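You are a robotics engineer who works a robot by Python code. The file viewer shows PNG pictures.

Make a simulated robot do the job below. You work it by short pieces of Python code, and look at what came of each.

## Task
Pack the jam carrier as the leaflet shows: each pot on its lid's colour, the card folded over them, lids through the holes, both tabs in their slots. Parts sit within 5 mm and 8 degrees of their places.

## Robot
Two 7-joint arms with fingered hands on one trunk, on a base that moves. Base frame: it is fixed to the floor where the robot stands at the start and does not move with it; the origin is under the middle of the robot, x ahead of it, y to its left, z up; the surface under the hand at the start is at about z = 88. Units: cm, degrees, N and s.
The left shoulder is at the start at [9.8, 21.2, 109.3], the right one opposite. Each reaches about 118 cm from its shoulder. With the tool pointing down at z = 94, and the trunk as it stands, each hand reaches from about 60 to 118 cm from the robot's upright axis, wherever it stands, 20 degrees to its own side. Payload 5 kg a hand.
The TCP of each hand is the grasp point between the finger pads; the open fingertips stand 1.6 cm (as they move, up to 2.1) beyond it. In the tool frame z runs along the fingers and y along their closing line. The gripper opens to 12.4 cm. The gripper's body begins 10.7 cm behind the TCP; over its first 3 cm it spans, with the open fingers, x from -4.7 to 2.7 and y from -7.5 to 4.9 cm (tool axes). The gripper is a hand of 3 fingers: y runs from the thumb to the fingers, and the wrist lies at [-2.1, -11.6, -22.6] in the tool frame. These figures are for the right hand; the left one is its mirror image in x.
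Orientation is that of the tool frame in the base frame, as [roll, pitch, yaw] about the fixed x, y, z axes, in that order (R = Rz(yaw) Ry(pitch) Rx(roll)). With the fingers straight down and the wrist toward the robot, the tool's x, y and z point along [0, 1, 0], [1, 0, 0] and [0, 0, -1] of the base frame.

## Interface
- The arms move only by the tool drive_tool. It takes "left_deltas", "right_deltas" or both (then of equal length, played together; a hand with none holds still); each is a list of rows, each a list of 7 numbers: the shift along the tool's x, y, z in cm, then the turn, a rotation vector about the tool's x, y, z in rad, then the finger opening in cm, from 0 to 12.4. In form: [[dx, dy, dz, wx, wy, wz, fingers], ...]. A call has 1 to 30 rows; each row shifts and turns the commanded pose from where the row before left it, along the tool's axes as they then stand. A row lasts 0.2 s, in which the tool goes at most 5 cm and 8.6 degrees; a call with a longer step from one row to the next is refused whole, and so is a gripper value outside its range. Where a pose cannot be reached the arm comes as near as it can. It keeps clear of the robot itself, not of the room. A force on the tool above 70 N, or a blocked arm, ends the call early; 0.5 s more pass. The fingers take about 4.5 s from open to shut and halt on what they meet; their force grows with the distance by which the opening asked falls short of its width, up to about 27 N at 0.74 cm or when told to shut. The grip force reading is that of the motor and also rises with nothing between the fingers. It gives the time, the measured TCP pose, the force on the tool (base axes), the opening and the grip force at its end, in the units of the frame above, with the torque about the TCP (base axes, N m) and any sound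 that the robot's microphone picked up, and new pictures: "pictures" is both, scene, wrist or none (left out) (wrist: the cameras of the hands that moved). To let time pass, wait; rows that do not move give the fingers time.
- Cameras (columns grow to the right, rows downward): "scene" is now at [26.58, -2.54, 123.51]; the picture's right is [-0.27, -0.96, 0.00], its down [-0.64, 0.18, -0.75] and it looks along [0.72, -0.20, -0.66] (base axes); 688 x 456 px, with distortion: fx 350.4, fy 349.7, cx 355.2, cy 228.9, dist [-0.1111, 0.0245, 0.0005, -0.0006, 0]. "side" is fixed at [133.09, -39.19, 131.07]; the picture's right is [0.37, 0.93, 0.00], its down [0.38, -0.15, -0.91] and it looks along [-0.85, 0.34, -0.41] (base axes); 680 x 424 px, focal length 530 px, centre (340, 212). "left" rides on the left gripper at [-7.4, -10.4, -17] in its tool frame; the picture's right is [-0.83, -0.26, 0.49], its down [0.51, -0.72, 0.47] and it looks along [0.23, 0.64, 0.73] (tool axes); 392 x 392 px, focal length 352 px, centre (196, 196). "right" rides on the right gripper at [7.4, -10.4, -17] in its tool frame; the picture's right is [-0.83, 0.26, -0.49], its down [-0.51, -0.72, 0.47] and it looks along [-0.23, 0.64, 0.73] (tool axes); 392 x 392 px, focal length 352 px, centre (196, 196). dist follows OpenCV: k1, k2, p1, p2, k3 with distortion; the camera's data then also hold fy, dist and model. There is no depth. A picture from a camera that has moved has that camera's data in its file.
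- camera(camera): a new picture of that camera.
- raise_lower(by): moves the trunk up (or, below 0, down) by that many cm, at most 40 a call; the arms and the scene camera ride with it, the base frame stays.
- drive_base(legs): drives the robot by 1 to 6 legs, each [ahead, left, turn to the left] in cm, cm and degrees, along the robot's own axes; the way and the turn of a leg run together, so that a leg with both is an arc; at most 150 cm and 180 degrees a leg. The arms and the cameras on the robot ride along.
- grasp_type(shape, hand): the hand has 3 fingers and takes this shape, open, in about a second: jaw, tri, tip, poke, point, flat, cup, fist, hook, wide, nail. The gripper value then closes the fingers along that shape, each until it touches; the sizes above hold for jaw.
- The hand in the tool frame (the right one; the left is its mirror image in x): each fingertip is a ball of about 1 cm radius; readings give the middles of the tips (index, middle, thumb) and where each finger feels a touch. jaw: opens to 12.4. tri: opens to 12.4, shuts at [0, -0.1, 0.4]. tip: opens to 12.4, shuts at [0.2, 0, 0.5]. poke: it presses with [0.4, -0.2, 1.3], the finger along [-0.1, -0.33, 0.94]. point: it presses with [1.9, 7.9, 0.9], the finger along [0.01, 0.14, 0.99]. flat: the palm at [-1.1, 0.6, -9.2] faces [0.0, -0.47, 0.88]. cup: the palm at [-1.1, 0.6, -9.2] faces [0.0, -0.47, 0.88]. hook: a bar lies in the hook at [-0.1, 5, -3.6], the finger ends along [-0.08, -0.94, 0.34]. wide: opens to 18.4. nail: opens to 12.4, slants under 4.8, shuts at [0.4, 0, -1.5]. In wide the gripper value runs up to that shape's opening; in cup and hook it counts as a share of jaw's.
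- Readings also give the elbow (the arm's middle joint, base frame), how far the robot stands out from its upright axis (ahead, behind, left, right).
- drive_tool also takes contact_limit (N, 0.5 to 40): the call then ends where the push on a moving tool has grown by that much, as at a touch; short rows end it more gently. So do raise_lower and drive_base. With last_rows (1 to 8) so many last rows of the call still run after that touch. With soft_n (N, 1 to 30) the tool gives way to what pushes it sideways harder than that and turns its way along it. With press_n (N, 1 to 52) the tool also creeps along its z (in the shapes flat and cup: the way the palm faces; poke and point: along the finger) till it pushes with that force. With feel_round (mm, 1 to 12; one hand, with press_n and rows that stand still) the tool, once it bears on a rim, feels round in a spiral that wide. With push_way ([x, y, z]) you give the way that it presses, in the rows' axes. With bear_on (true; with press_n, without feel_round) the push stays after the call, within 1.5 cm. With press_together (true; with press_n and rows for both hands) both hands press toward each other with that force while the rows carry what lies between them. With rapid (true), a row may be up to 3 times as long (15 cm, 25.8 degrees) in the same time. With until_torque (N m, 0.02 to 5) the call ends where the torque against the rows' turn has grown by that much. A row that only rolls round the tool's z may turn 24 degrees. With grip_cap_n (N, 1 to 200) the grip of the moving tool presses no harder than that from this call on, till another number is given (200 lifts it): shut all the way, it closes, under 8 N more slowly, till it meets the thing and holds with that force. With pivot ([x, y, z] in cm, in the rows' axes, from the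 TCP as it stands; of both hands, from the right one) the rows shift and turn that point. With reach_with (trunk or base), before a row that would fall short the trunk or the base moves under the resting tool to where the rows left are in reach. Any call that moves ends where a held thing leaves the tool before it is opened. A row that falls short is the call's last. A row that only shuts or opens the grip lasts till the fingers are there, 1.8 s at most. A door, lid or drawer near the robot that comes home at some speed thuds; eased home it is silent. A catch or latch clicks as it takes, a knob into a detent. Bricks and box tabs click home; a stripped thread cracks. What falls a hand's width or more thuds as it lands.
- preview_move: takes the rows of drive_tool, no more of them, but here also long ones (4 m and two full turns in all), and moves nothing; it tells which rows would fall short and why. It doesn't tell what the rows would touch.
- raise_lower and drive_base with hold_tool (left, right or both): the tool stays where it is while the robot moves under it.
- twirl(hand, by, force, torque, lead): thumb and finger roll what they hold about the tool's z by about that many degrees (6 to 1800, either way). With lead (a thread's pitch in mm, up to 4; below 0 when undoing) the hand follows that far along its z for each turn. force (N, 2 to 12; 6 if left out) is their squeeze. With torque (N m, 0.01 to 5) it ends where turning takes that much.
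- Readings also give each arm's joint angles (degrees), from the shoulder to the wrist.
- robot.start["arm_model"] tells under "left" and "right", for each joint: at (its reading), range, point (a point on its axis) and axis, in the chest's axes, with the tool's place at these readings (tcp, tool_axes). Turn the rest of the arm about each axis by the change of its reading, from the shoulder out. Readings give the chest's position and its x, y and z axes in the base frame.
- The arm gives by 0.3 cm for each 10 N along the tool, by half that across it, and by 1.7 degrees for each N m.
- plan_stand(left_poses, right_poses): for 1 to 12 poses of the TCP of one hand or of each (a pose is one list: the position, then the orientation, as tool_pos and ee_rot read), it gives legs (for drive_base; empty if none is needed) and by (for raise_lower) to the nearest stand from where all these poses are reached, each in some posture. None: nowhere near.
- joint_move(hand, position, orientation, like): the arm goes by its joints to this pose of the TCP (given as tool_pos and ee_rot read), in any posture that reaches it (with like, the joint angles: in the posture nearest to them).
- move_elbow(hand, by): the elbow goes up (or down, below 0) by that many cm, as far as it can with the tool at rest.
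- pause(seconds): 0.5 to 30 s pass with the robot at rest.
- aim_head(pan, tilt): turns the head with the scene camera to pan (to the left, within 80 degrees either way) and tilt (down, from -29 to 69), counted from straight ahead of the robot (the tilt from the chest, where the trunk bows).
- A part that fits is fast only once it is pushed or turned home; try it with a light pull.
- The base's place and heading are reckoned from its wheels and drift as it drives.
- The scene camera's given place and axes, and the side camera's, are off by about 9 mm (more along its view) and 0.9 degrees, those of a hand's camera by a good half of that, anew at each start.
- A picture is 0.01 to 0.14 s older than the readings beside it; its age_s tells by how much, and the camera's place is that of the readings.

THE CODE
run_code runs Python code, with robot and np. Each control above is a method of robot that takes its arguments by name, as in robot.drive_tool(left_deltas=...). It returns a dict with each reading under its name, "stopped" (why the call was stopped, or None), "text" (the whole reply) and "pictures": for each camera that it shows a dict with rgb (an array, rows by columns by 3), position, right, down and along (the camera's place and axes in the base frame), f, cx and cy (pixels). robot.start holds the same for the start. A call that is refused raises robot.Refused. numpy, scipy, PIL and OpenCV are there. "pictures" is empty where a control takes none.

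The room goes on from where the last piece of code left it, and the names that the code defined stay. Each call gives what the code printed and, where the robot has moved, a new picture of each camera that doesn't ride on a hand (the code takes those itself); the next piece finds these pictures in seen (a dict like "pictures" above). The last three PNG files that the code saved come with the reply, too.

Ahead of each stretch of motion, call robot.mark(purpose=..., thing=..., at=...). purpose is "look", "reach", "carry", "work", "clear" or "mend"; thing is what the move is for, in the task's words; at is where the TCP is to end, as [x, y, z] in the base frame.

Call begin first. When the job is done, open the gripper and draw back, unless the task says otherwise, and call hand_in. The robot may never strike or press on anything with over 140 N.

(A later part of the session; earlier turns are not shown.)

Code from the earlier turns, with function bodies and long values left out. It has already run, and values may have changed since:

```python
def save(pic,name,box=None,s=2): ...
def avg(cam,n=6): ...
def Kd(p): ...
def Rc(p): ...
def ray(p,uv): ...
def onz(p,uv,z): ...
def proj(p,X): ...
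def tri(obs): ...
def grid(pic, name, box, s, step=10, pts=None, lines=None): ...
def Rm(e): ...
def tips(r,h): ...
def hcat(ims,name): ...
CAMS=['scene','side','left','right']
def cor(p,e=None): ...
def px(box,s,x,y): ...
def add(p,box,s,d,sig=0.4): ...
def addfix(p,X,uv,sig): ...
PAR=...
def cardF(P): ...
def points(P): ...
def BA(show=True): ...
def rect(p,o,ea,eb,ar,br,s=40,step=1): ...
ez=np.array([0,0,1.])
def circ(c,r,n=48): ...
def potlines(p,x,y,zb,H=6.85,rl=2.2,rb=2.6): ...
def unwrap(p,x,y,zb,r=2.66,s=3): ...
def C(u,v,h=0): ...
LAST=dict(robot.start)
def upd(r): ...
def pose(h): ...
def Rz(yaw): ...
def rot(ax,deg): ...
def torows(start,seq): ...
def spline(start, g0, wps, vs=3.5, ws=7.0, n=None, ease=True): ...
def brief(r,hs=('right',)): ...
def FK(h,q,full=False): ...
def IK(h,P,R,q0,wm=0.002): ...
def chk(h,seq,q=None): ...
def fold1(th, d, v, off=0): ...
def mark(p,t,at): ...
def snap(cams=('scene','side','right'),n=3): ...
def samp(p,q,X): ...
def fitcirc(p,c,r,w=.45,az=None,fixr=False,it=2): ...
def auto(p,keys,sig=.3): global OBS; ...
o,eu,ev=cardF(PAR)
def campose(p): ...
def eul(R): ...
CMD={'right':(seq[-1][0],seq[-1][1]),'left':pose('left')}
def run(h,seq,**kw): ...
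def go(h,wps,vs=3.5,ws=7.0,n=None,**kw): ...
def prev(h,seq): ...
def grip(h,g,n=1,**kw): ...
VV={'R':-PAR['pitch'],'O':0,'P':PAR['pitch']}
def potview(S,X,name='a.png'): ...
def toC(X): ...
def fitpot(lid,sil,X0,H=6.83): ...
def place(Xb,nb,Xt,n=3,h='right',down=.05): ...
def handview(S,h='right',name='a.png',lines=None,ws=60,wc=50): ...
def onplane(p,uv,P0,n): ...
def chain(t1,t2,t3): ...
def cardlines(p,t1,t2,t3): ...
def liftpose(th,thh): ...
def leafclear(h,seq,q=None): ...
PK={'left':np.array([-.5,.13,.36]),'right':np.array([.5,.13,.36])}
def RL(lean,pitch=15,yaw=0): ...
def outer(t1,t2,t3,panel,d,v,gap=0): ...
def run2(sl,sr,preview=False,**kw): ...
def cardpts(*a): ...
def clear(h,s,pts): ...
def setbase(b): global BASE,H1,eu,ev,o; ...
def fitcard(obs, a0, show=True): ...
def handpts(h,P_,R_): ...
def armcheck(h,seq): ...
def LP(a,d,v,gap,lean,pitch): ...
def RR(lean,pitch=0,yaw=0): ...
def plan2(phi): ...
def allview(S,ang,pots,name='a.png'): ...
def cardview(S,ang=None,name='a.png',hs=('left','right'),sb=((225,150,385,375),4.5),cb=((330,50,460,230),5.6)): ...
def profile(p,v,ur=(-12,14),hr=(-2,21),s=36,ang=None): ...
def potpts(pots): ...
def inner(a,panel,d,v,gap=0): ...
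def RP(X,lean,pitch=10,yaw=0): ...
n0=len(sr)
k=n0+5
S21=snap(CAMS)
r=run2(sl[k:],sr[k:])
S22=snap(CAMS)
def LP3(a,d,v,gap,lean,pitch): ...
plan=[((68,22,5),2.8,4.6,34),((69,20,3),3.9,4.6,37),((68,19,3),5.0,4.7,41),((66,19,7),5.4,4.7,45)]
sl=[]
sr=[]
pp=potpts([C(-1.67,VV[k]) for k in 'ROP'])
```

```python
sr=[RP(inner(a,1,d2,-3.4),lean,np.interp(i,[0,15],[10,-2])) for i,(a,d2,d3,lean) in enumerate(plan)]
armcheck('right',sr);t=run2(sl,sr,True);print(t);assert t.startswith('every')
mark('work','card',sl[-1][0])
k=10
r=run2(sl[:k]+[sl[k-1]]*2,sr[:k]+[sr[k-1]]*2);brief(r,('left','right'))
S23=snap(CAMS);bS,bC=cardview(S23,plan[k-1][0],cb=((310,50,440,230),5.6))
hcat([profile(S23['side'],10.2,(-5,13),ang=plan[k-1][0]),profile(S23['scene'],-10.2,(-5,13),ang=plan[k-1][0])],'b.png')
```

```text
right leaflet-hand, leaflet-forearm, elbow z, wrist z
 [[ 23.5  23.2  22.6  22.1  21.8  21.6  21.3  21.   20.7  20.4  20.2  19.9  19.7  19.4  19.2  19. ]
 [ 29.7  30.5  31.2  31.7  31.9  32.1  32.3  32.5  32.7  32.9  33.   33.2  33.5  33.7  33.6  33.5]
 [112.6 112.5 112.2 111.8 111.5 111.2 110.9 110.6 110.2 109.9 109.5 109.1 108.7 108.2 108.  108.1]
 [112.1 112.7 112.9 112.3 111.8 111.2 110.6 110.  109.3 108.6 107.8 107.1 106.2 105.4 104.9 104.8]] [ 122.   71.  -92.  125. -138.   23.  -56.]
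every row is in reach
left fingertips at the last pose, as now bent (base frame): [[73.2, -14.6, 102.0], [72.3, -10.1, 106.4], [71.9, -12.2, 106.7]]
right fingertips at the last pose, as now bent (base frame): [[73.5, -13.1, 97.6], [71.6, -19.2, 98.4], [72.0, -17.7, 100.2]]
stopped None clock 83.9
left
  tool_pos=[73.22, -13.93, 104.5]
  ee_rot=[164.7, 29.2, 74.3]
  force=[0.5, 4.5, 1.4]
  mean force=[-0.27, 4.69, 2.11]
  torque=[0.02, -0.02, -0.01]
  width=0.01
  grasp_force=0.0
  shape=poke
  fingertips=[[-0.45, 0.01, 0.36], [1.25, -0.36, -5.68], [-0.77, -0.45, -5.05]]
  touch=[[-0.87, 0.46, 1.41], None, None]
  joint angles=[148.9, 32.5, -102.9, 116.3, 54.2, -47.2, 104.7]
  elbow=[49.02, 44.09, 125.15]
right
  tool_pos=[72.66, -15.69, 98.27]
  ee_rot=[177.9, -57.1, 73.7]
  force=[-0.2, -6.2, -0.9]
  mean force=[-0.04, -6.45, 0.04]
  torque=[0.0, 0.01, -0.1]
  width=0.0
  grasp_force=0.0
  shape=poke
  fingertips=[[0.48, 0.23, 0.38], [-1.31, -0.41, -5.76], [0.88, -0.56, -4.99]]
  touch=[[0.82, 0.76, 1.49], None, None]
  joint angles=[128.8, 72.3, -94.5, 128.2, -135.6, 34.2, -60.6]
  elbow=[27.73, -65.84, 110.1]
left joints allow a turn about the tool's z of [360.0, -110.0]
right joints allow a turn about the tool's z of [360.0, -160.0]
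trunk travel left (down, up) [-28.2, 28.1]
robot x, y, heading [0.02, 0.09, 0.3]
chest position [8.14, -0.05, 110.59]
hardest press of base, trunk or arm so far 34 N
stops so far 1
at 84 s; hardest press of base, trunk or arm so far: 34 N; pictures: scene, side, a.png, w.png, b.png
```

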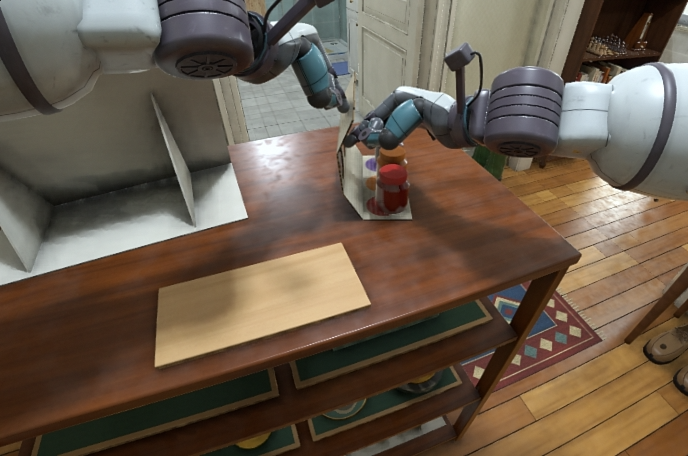

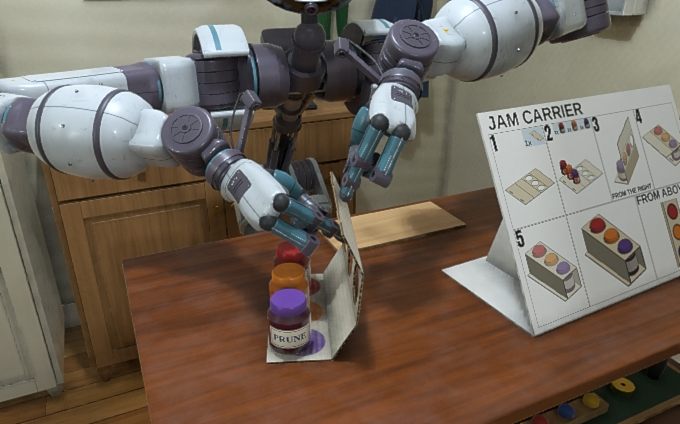

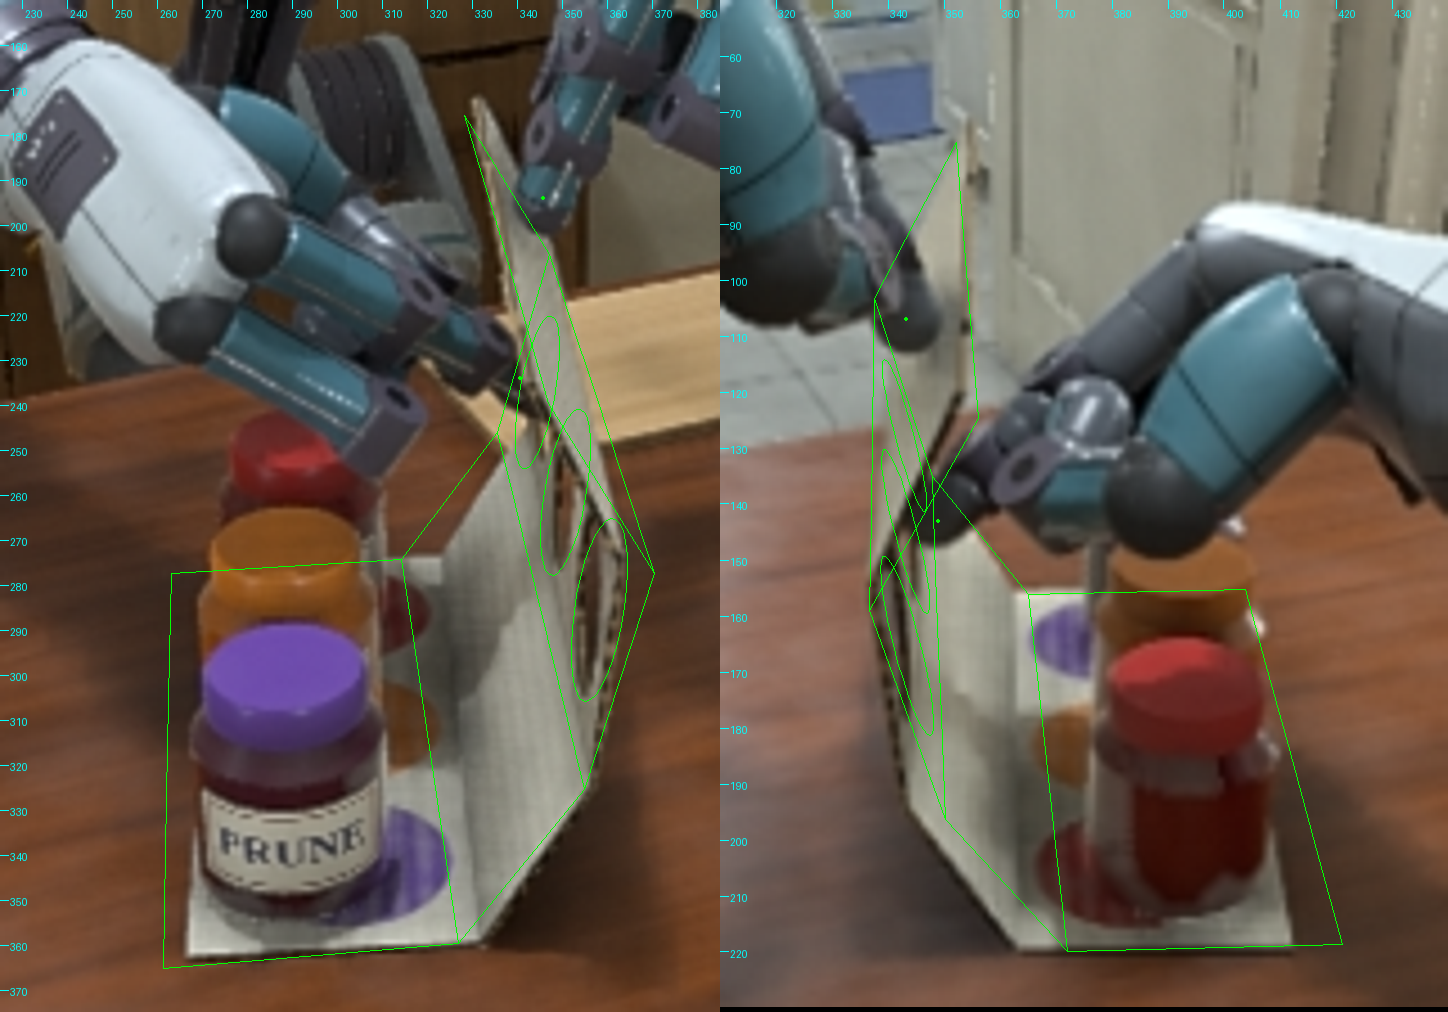

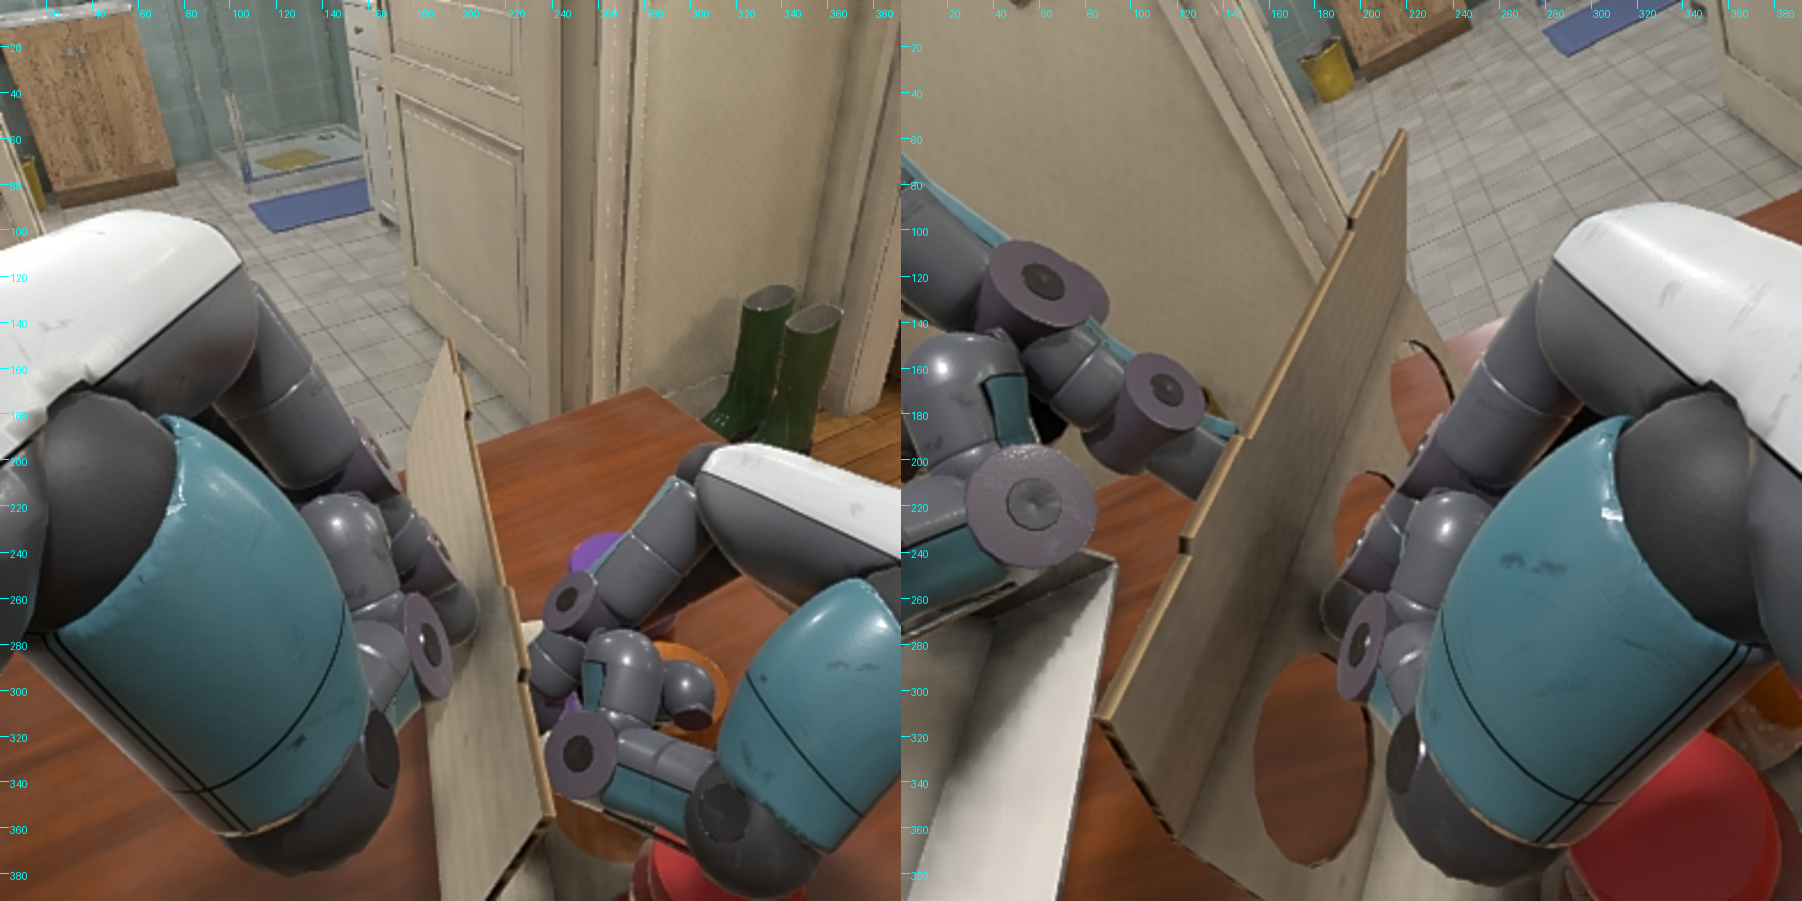

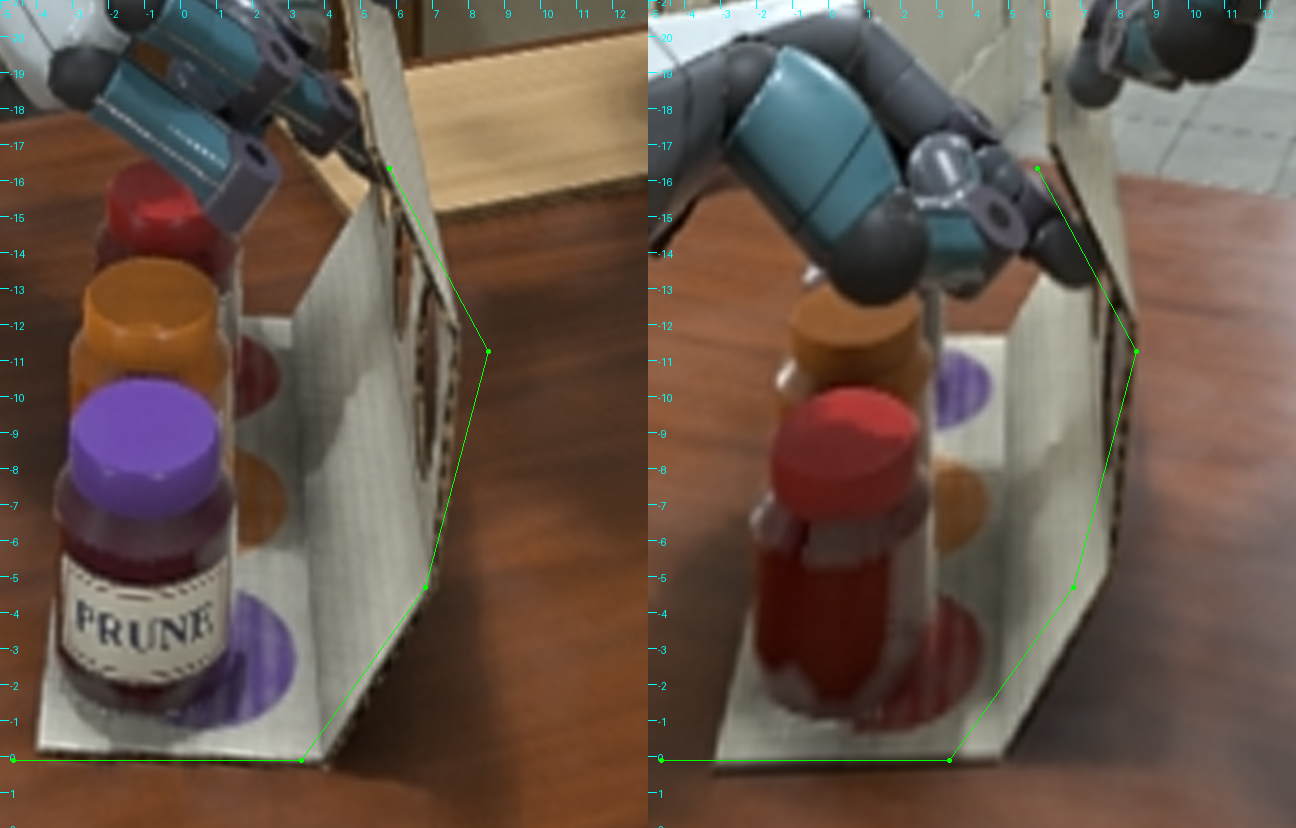

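```python
ang=fitcard([bS+({(0,1):(187,954),(1,1):(487,944),(2,1):(590,786),(3,1):(620,553),(4,-1):(477,99)},),
 bC+({(0,-1):(1292,946),(1,-1):(1019,950),(2,-1):(906,803),(3,-1):(871,590),(4,-1):(962,392)},)],np.array([58.,25,31]))
for h in('left','right'): print(h,toC(pose(h)[0]+pose(h)[1]@np.array(LAST[h+'_touch'][0])),toC(tips(LAST,h)[0]),toC(CMD[h][0]+CMD[h][1]@PK[h]))
print([toC(x) for x in chain(*ang)[0]])
hcat([profile(S23['side'],10.2,(-5,13),ang=ang),profile(S23['scene'],-10.2,(-5,13),ang=ang)],'b.png')
```

```text
base [ 1.   -0.19 -1.83] angles [60.53 23.3  30.51] res [ 0.3  0.2 -0.8 -0.3  0.2 -0.8  0.5  2.  -0.3 -0.9  0.1  0.4 -0.8  0.3  0.4  0.8 -0.1 -0.4  0.3 -0.6]
left [ 5.44 -2.97 15.5 ] [ 6.22 -3.7  16.08] [ 6.08 -3.46 15.91]
right [ 6.62 -3.05  9.83] [ 5.51 -3.6  10.13] [ 5.9  -3.55 10.17]
[array([ 3.38,  0.  , -0.13]), array([ 6.28, -0.  ,  5.01]), array([ 7.01, -0.  , 11.77]), array([ 4.63, -0.  , 17.03])]
at 84 s; hardest press of base, trunk or arm so far: 34 N; pictures: b.png
```

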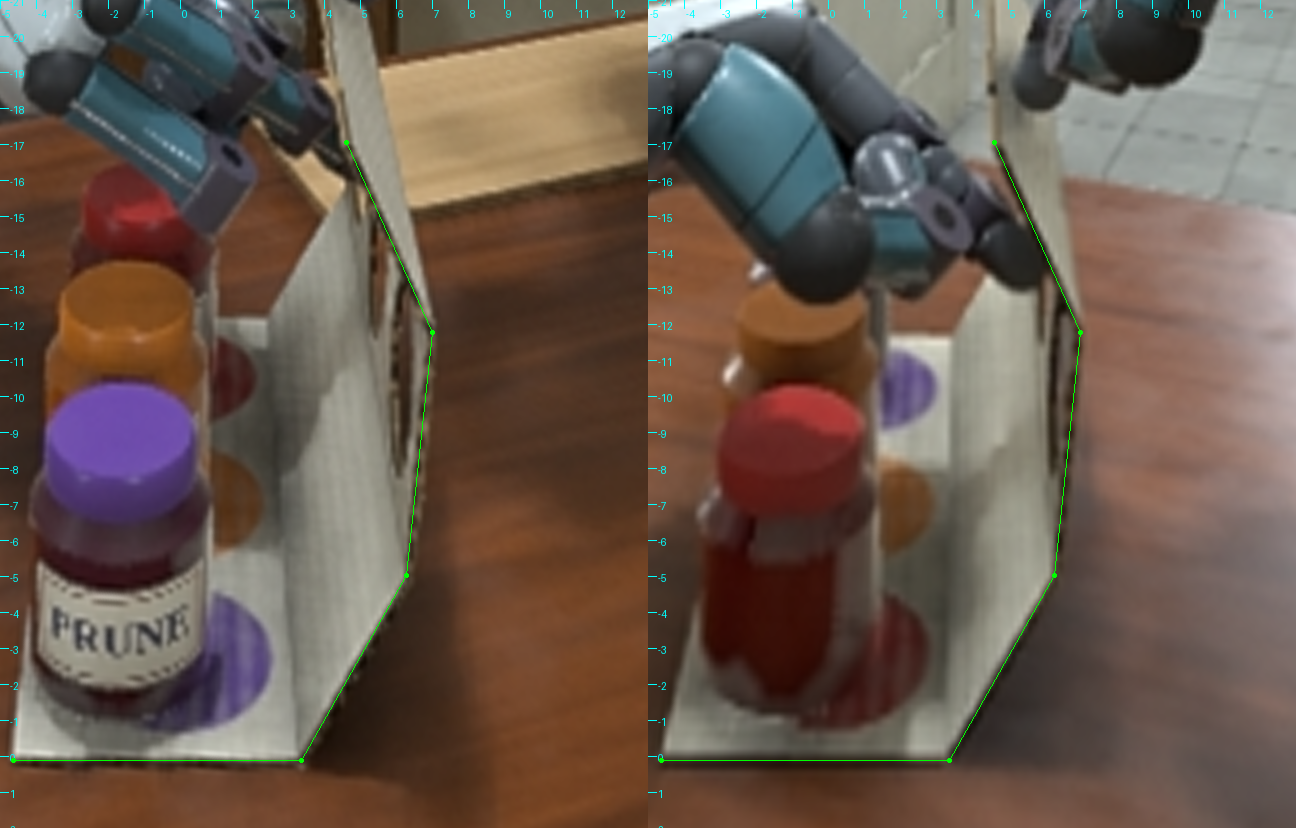

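```python
Rn=Rz(90+PAR['cyaw'])
sl=[];sr=[];pp=potpts([C(-1.67,VV[k]) for k in 'ROP'])
for t in [.05,.15,.28,.41,.54,.67,.8,.92,1,1,1,1]:
    a=(60.5-14*t,23.3-1.3*t,30.5+49.5*t)
    sl.append(LP3(a,4.2+.6*t,-3.45,-.25,29-3*t,15));sr.append(RP(inner(a,1,5.1+.3*t,-3.55,-.15),57+10*t,2.8-4.8*t))
    cp=cardpts(*a);print(np.array(a),clear('right',sr[-1],pp).min().round(1),clear('right',sr[-1],cp)[1:].min().round(1),toC(sl[-1][0]),toC(sr[-1][0]))
print(toC(CMD['left'][0]),toC(CMD['right'][0]))
armcheck('right',sr);t=run2(sl,sr,True);print(t);assert t.startswith('every')
mark('work','card',sl[-1][0])
r=run2(sl,sr);brief(r,('left','right'))
S24=snap(CAMS);bS,bC=cardview(S24,None,cb=((310,50,440,230),5.6))
hcat([profile(S24['side'],10.2,(-5,13),ang=a),profile(S24['scene'],-10.2,(-5,13),ang=a)],'b.png')
def touches():
    for h in('left','right'):
        F=np.array(r.get(h+'_mean force',r[h+'_force']));tc=r.get(h+'_touch')
        print(h,'F',np.array([F@eu,F@ev,F[2]]),'tip',toC(tips(LAST,h)[0]),'touch',[None if x is None else toC(pose(h)[0]+pose(h)[1]@np.array(x)) for x in tc] if tc else None)
touches()
```

```text
[59.8  23.23 32.98] 2.4 1.3 [ 6.68 -3.82 15.99] [ 5.41 -3.8   9.98]
[58.4  23.11 37.92] 2.4 1.3 [ 6.7  -3.82 15.87] [ 5.68 -3.8   9.94]
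[56.58 22.94 44.36] 2.4 1.2 [ 6.73 -3.82 15.68] [ 6.03 -3.8   9.87]
[54.76 22.77 50.8 ] 2.4 1.1 [ 6.75 -3.82 15.45] [ 6.38 -3.79  9.78]
[52.94 22.6  57.23] 2.4 1.0 [ 6.77 -3.82 15.17] [ 6.73 -3.79  9.69]
[51.12 22.43 63.66] 2.5 0.9 [ 6.79 -3.82 14.85] [ 7.07 -3.78  9.58]
[49.3  22.26 70.1 ] 2.6 0.7 [ 6.82 -3.82 14.49] [ 7.42 -3.78  9.46]
[47.62 22.1  76.04] 2.6 0.5 [ 6.84 -3.82 14.11] [ 7.74 -3.77  9.34]
[46.5 22.  80. ] 2.4 0.3 [ 6.87 -3.82 13.84] [ 7.95 -3.77  9.25]
[46.5 22.  80. ] 2.4 0.3 [ 6.87 -3.82 13.84] [ 7.95 -3.77  9.25]
[46.5 22.  80. ] 2.4 0.3 [ 6.87 -3.82 13.84] [ 7.95 -3.77  9.25]
[46.5 22.  80. ] 2.4 0.3 [ 6.87 -3.82 13.84] [ 7.95 -3.77  9.25]
[ 6.64 -3.83 15.99] [ 5.29 -3.8  10.01]
right leaflet-hand, leaflet-forearm, elbow z, wrist z
 [[ 20.3  20.1  19.7  19.4  19.1  18.9  18.6  18.3  18.1  18.1  18.1  18.1]
 [ 32.9  32.8  32.8  32.8  32.8  32.8  32.8  32.9  32.9  32.9  32.9  32.9]
 [109.6 109.4 109.1 108.8 108.5 108.1 107.7 107.3 107.  106.9 106.8 106.7]
 [108.1 107.7 107.2 106.8 106.2 105.7 105.2 104.6 104.3 104.3 104.3 104.3]] [ 117.   70.  -87.  126. -147.   25.  -50.]
every row is in reach
left fingertips at the last pose, as now bent (base frame): [[73.1, -14.5, 102.1], [72.4, -9.9, 106.5], [71.9, -12.0, 106.8]]
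right fingertips at the last pose, as now bent (base frame): [[74.0, -12.5, 97.7], [71.8, -18.4, 98.6], [72.0, -16.9, 100.3]]
stopped None clock 86.4
left
  tool_pos=[73.24, -13.79, 102.27]
  ee_rot=[165.6, 26.7, 74.6]
  force=[0.2, 1.6, 2.6]
  mean force=[0.26, 2.38, 1.95]
  torque=[-0.03, -0.03, 0.01]
  width=0.01
  grasp_force=0.0
  shape=poke
  fingertips=[[-0.4, 0.31, 0.43], [1.25, -0.36, -5.68], [-0.82, -0.34, -5.02]]
  touch=[[-0.69, 0.67, 1.51], None, None]
  joint angles=[148.6, 31.5, -104.4, 116.2, 53.5, -48.0, 104.2]
  elbow=[49.69, 43.32, 125.17]
right
  tool_pos=[73.69, -13.1, 97.54]
  ee_rot=[177.2, -66.9, 77.7]
  force=[0.0, -2.9, -0.7]
  mean force=[0.5, -3.76, -1.22]
  torque=[-0.03, 0.0, 0.01]
  width=0.0
  grasp_force=0.0
  shape=poke
  fingertips=[[0.54, 0.06, 0.41], [-1.31, -0.41, -5.76], [0.91, -0.39, -4.96]]
  touch=[[0.86, 0.45, 1.5], None, None]
  joint angles=[121.8, 70.7, -92.5, 125.9, -148.9, 23.5, -47.4]
  elbow=[29.19, -65.13, 108.11]
left joints allow a turn about the tool's z of [360.0, -110.0]
right joints allow a turn about the tool's z of [320.0, -150.0]
trunk travel left (down, up) [-28.2, 28.1]
robot x, y, heading [0.02, 0.09, 0.3]
chest position [8.16, -0.03, 110.61]
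hardest press of base, trunk or arm so far 34 N
stops so far 1
left F [ 2.35 -0.46  1.95] tip [ 6.42 -3.42 13.81] touch [array([ 5.76, -2.78, 13.08]), None, None]
right F [-3.44  1.6  -1.22] tip [ 8.3  -3.59  9.54] touch [array([ 9.45, -3.25,  9.41]), None, None]
at 87 s; hardest press of base, trunk or arm so far: 34 N; pictures: scene, side, a.png, w.png, b.png
```

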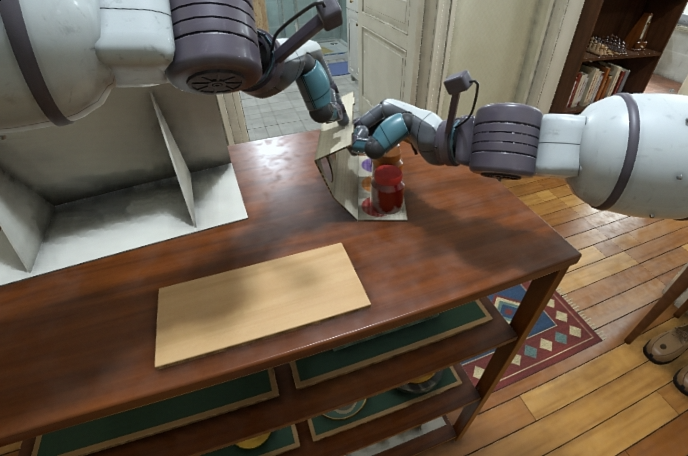

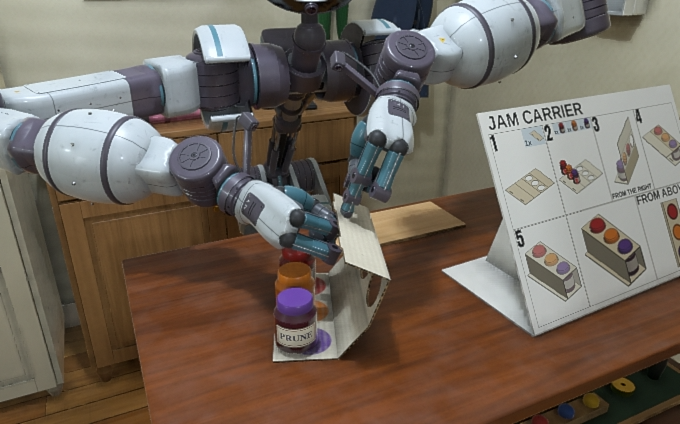

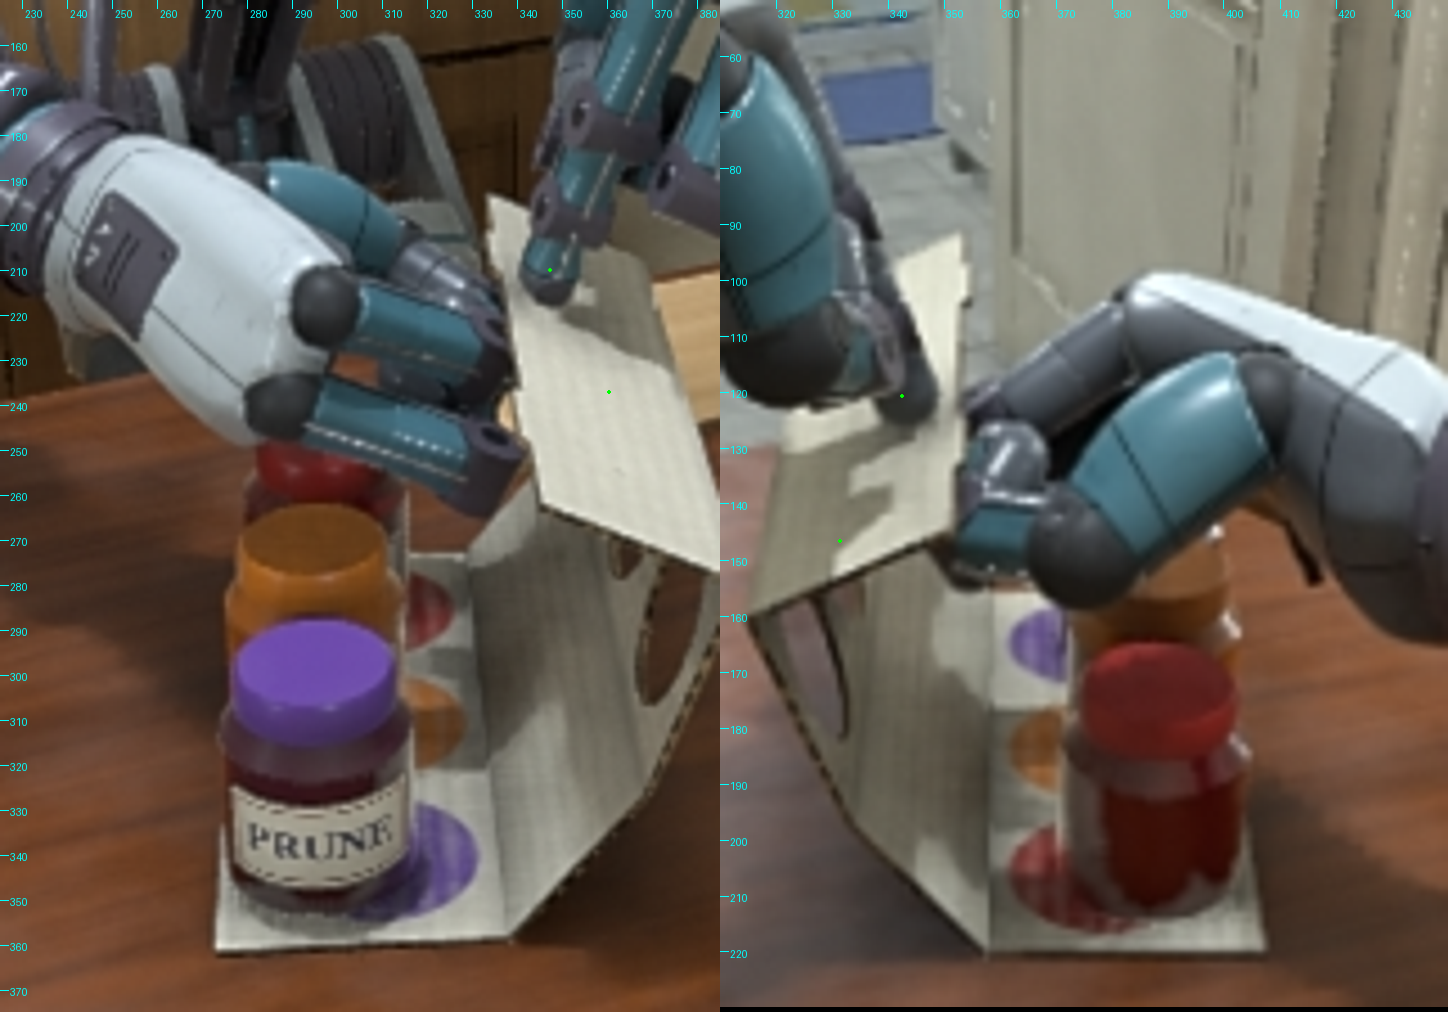

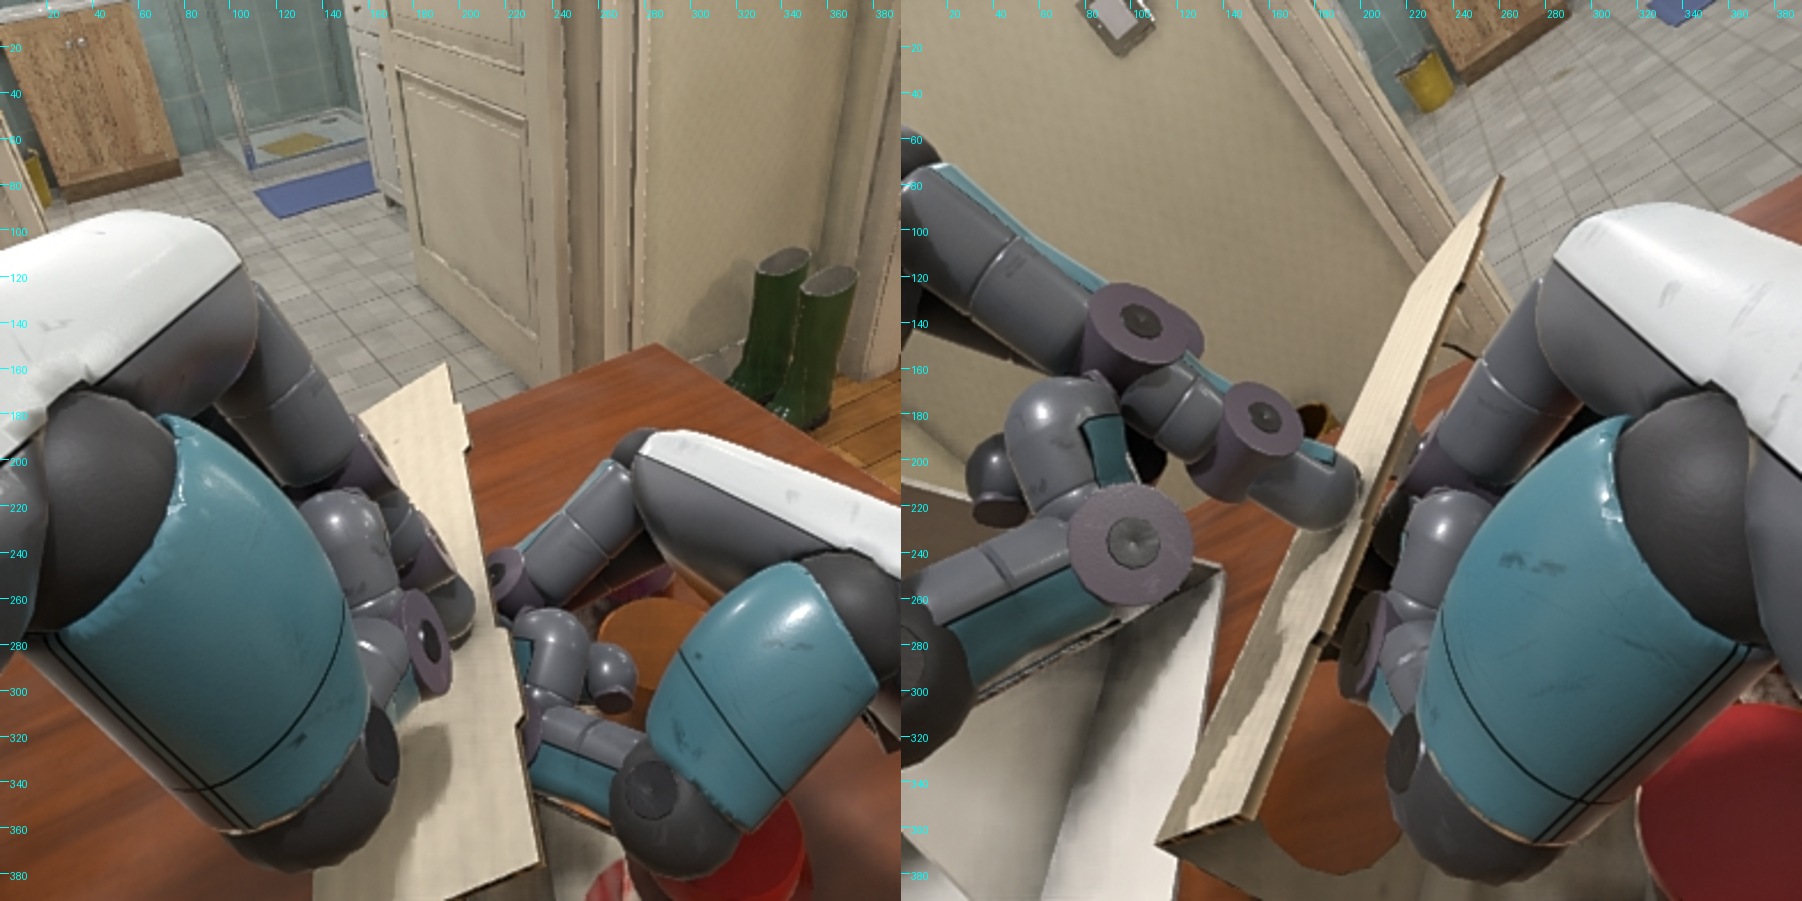

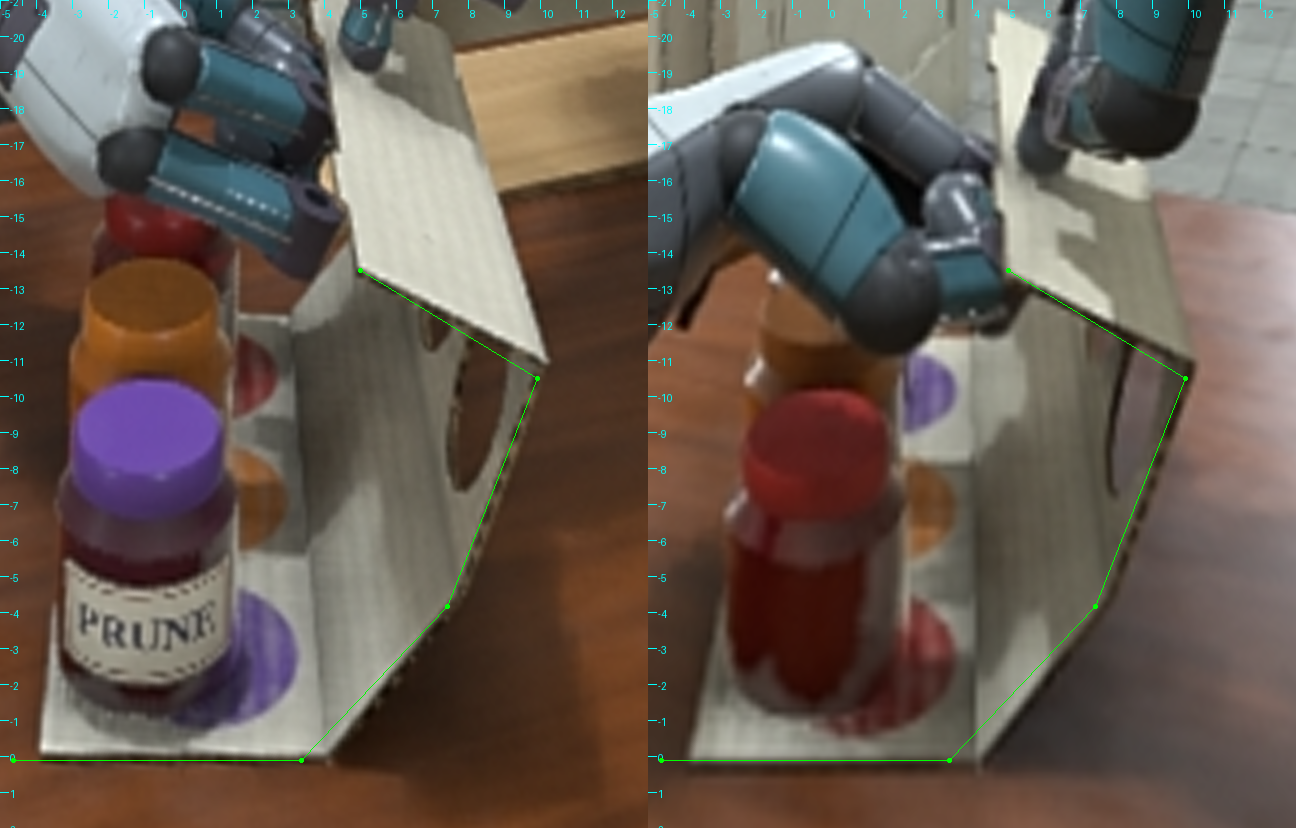

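```python
ang=fitcard([bS+({(0,1):(214,950),(1,1):(512,940),(2,1):(643,797),(4,1):(542,505),(4,-1):(488,194)},),
 bC+({(0,-1):(1267,952),(1,-1):(987,953),(2,-1):(852,826),(3,-1):(749,616),(4,-1):(950,535),(4,1):(960,234)},)],np.array([50.,22,80]))
A24=ang.copy()
pl_,Rl_=CMD['left'];pr_,Rr_=CMD['right'];Xl=pl_+Rl_@PK['left'];Xr=pr_+Rr_@PK['right']
sl=spline(CMD['left'],0,[(pl_+1.2*eu+2.2*ez,Rl_,0),(pl_+4.5*eu+2.8*ez,RL(30,17),0)],vs=1.1)
sr=[(pr_,Rr_,0)]*2+spline(CMD['right'],0,[RP(Xr-3.5*eu+1.1*ez,65,-1),RP(C(-1.5,-4.3,11.2),46,3),RP(C(-6.3,-6.2,8),29,7),RP(C(-6.2,-6.6,2.3),25,8)],vs=2.2)
pp=potpts([C(-1.67,VV[k]) for k in 'ROP'])
print(np.array([clear('right',s,pp).min() for s in sr]));print(np.array([clear('right',s,cardpts(ang[0]+8,ang[1],ang[2]-10))[1:].min() for s in sr]))
armcheck('right',sr);armcheck('left',sl);t=run2(sl,sr,True);print(t);assert t.startswith('every')
assert min(clear('right',s,pp).min() for s in sr)>.6
mark('mend','red pot',sr[-1][0])
r=run2(sl,sr);brief(r,('left','right'))
S25=snap(CAMS);bS,bC=cardview(S25,None,cb=((310,50,440,230),5.6))
```

```text
base [ 1.74 -0.26 -1.97] angles [51.74 17.77 84.13] res [ 0.3  0.2 -0.6 -0.2  0.5 -0.7 -0.1  0.3 -0.   0.7 -0.2 -0.2  0.1  0.2  0.1 -0.2 -0.5  1.1  0.  -1.   0.5 -0.4]
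[2.23 2.23 1.91 1.73 2.32 3.18 3.49 3.31 2.44 1.92 1.49 1.03 0.94 0.88]
[ 0.29  0.29  0.37  0.55  1.32  2.02  3.46  5.14  7.33  9.07  9.65 10.23 10.38  9.91]
right leaflet-hand, leaflet-forearm, elbow z, wrist z
 [[ 18.1  18.1  18.7  19.9  21.7  23.6  25.5  27.5  29.9  31.9  31.8  31.6  31.5  31.5]
 [ 32.9  32.9  33.4  34.4  35.7  36.2  36.7  37.1  37.9  38.   37.4  37.1  36.9  36.8]
 [107.8 107.6 107.9 108.4 109.3 110.3 110.9 111.3 111.4 111.4 111.3 111.  110.7 110.5]
 [104.3 104.3 104.6 105.4 106.8 109.4 111.7 113.4 113.9 113.7 112.7 110.9 109.3 108.5]] [ 132.   78.  -99.  137. -136.   60.  -82.]
left leaflet-hand, leaflet-forearm, elbow z, wrist z
 [[  7.3   6.9   6.4   5.7   4.7   3.5   2.6   2.1]
 [  9.7   9.8   9.9   9.8   9.5   9.1   8.8   8.6]
 [125.2 125.4 125.7 125.4 124.8 124.1 123.6 123.2]
 [118.7 119.4 120.2 120.5 120.3 120.2 120.  119.8]] [ 147.   38. -101.  117.   55.  -45.  101.]
every row is in reach
left fingertips at the last pose, as now bent (base frame): [[74.8, -10.2, 104.8], [73.7, -5.3, 108.9], [73.3, -7.4, 109.4]]
right fingertips at the last pose, as now bent (base frame): [[66.7, -24.8, 90.6], [64.2, -28.4, 95.3], [65.0, -26.2, 95.5]]
stopped None clock 89.8
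left
  tool_pos=[74.53, -9.53, 105.07]
  ee_rot=[163.8, 30.7, 74.4]
  force=[0.8, 0.5, -0.6]
  torque=[-0.01, -0.03, 0.02]
  width=0.01
  grasp_force=0.1
  shape=poke
  fingertips=[[-0.4, 0.09, 0.39], [1.25, -0.36, -5.68], [-0.82, -0.34, -5.02]]
  joint angles=[148.6, 37.9, -103.1, 117.0, 55.3, -44.1, 101.5]
  elbow=[46.93, 47.73, 124.05]
right
  tool_pos=[66.35, -25.4, 90.62]
  ee_rot=[170.9, -24.7, 75.0]
  force=[0.2, 0.6, 1.2]
  torque=[0.02, 0.04, 0.01]
  width=0.0
  grasp_force=0.0
  shape=poke
  fingertips=[[0.54, 0.06, 0.41], [-1.31, -0.41, -5.76], [0.89, -0.5, -4.91]]
  joint angles=[136.1, 78.0, -102.7, 136.6, -135.7, 58.7, -81.5]
  elbow=[23.28, -67.27, 110.82]
left joints allow a turn about the tool's z of [360.0, -150.0]
right joints allow a turn about the tool's z of [290.0, -40.0]
trunk travel left (down, up) [-28.2, 28.1]
robot x, y, heading [0.02, 0.09, 0.3]
chest position [8.16, -0.03, 110.58]
hardest press of base, trunk or arm so far 34 N
stops so far 1
at 90 s; hardest press of base, trunk or arm so far: 34 N; pictures: scene, side, a.png, w.png
```

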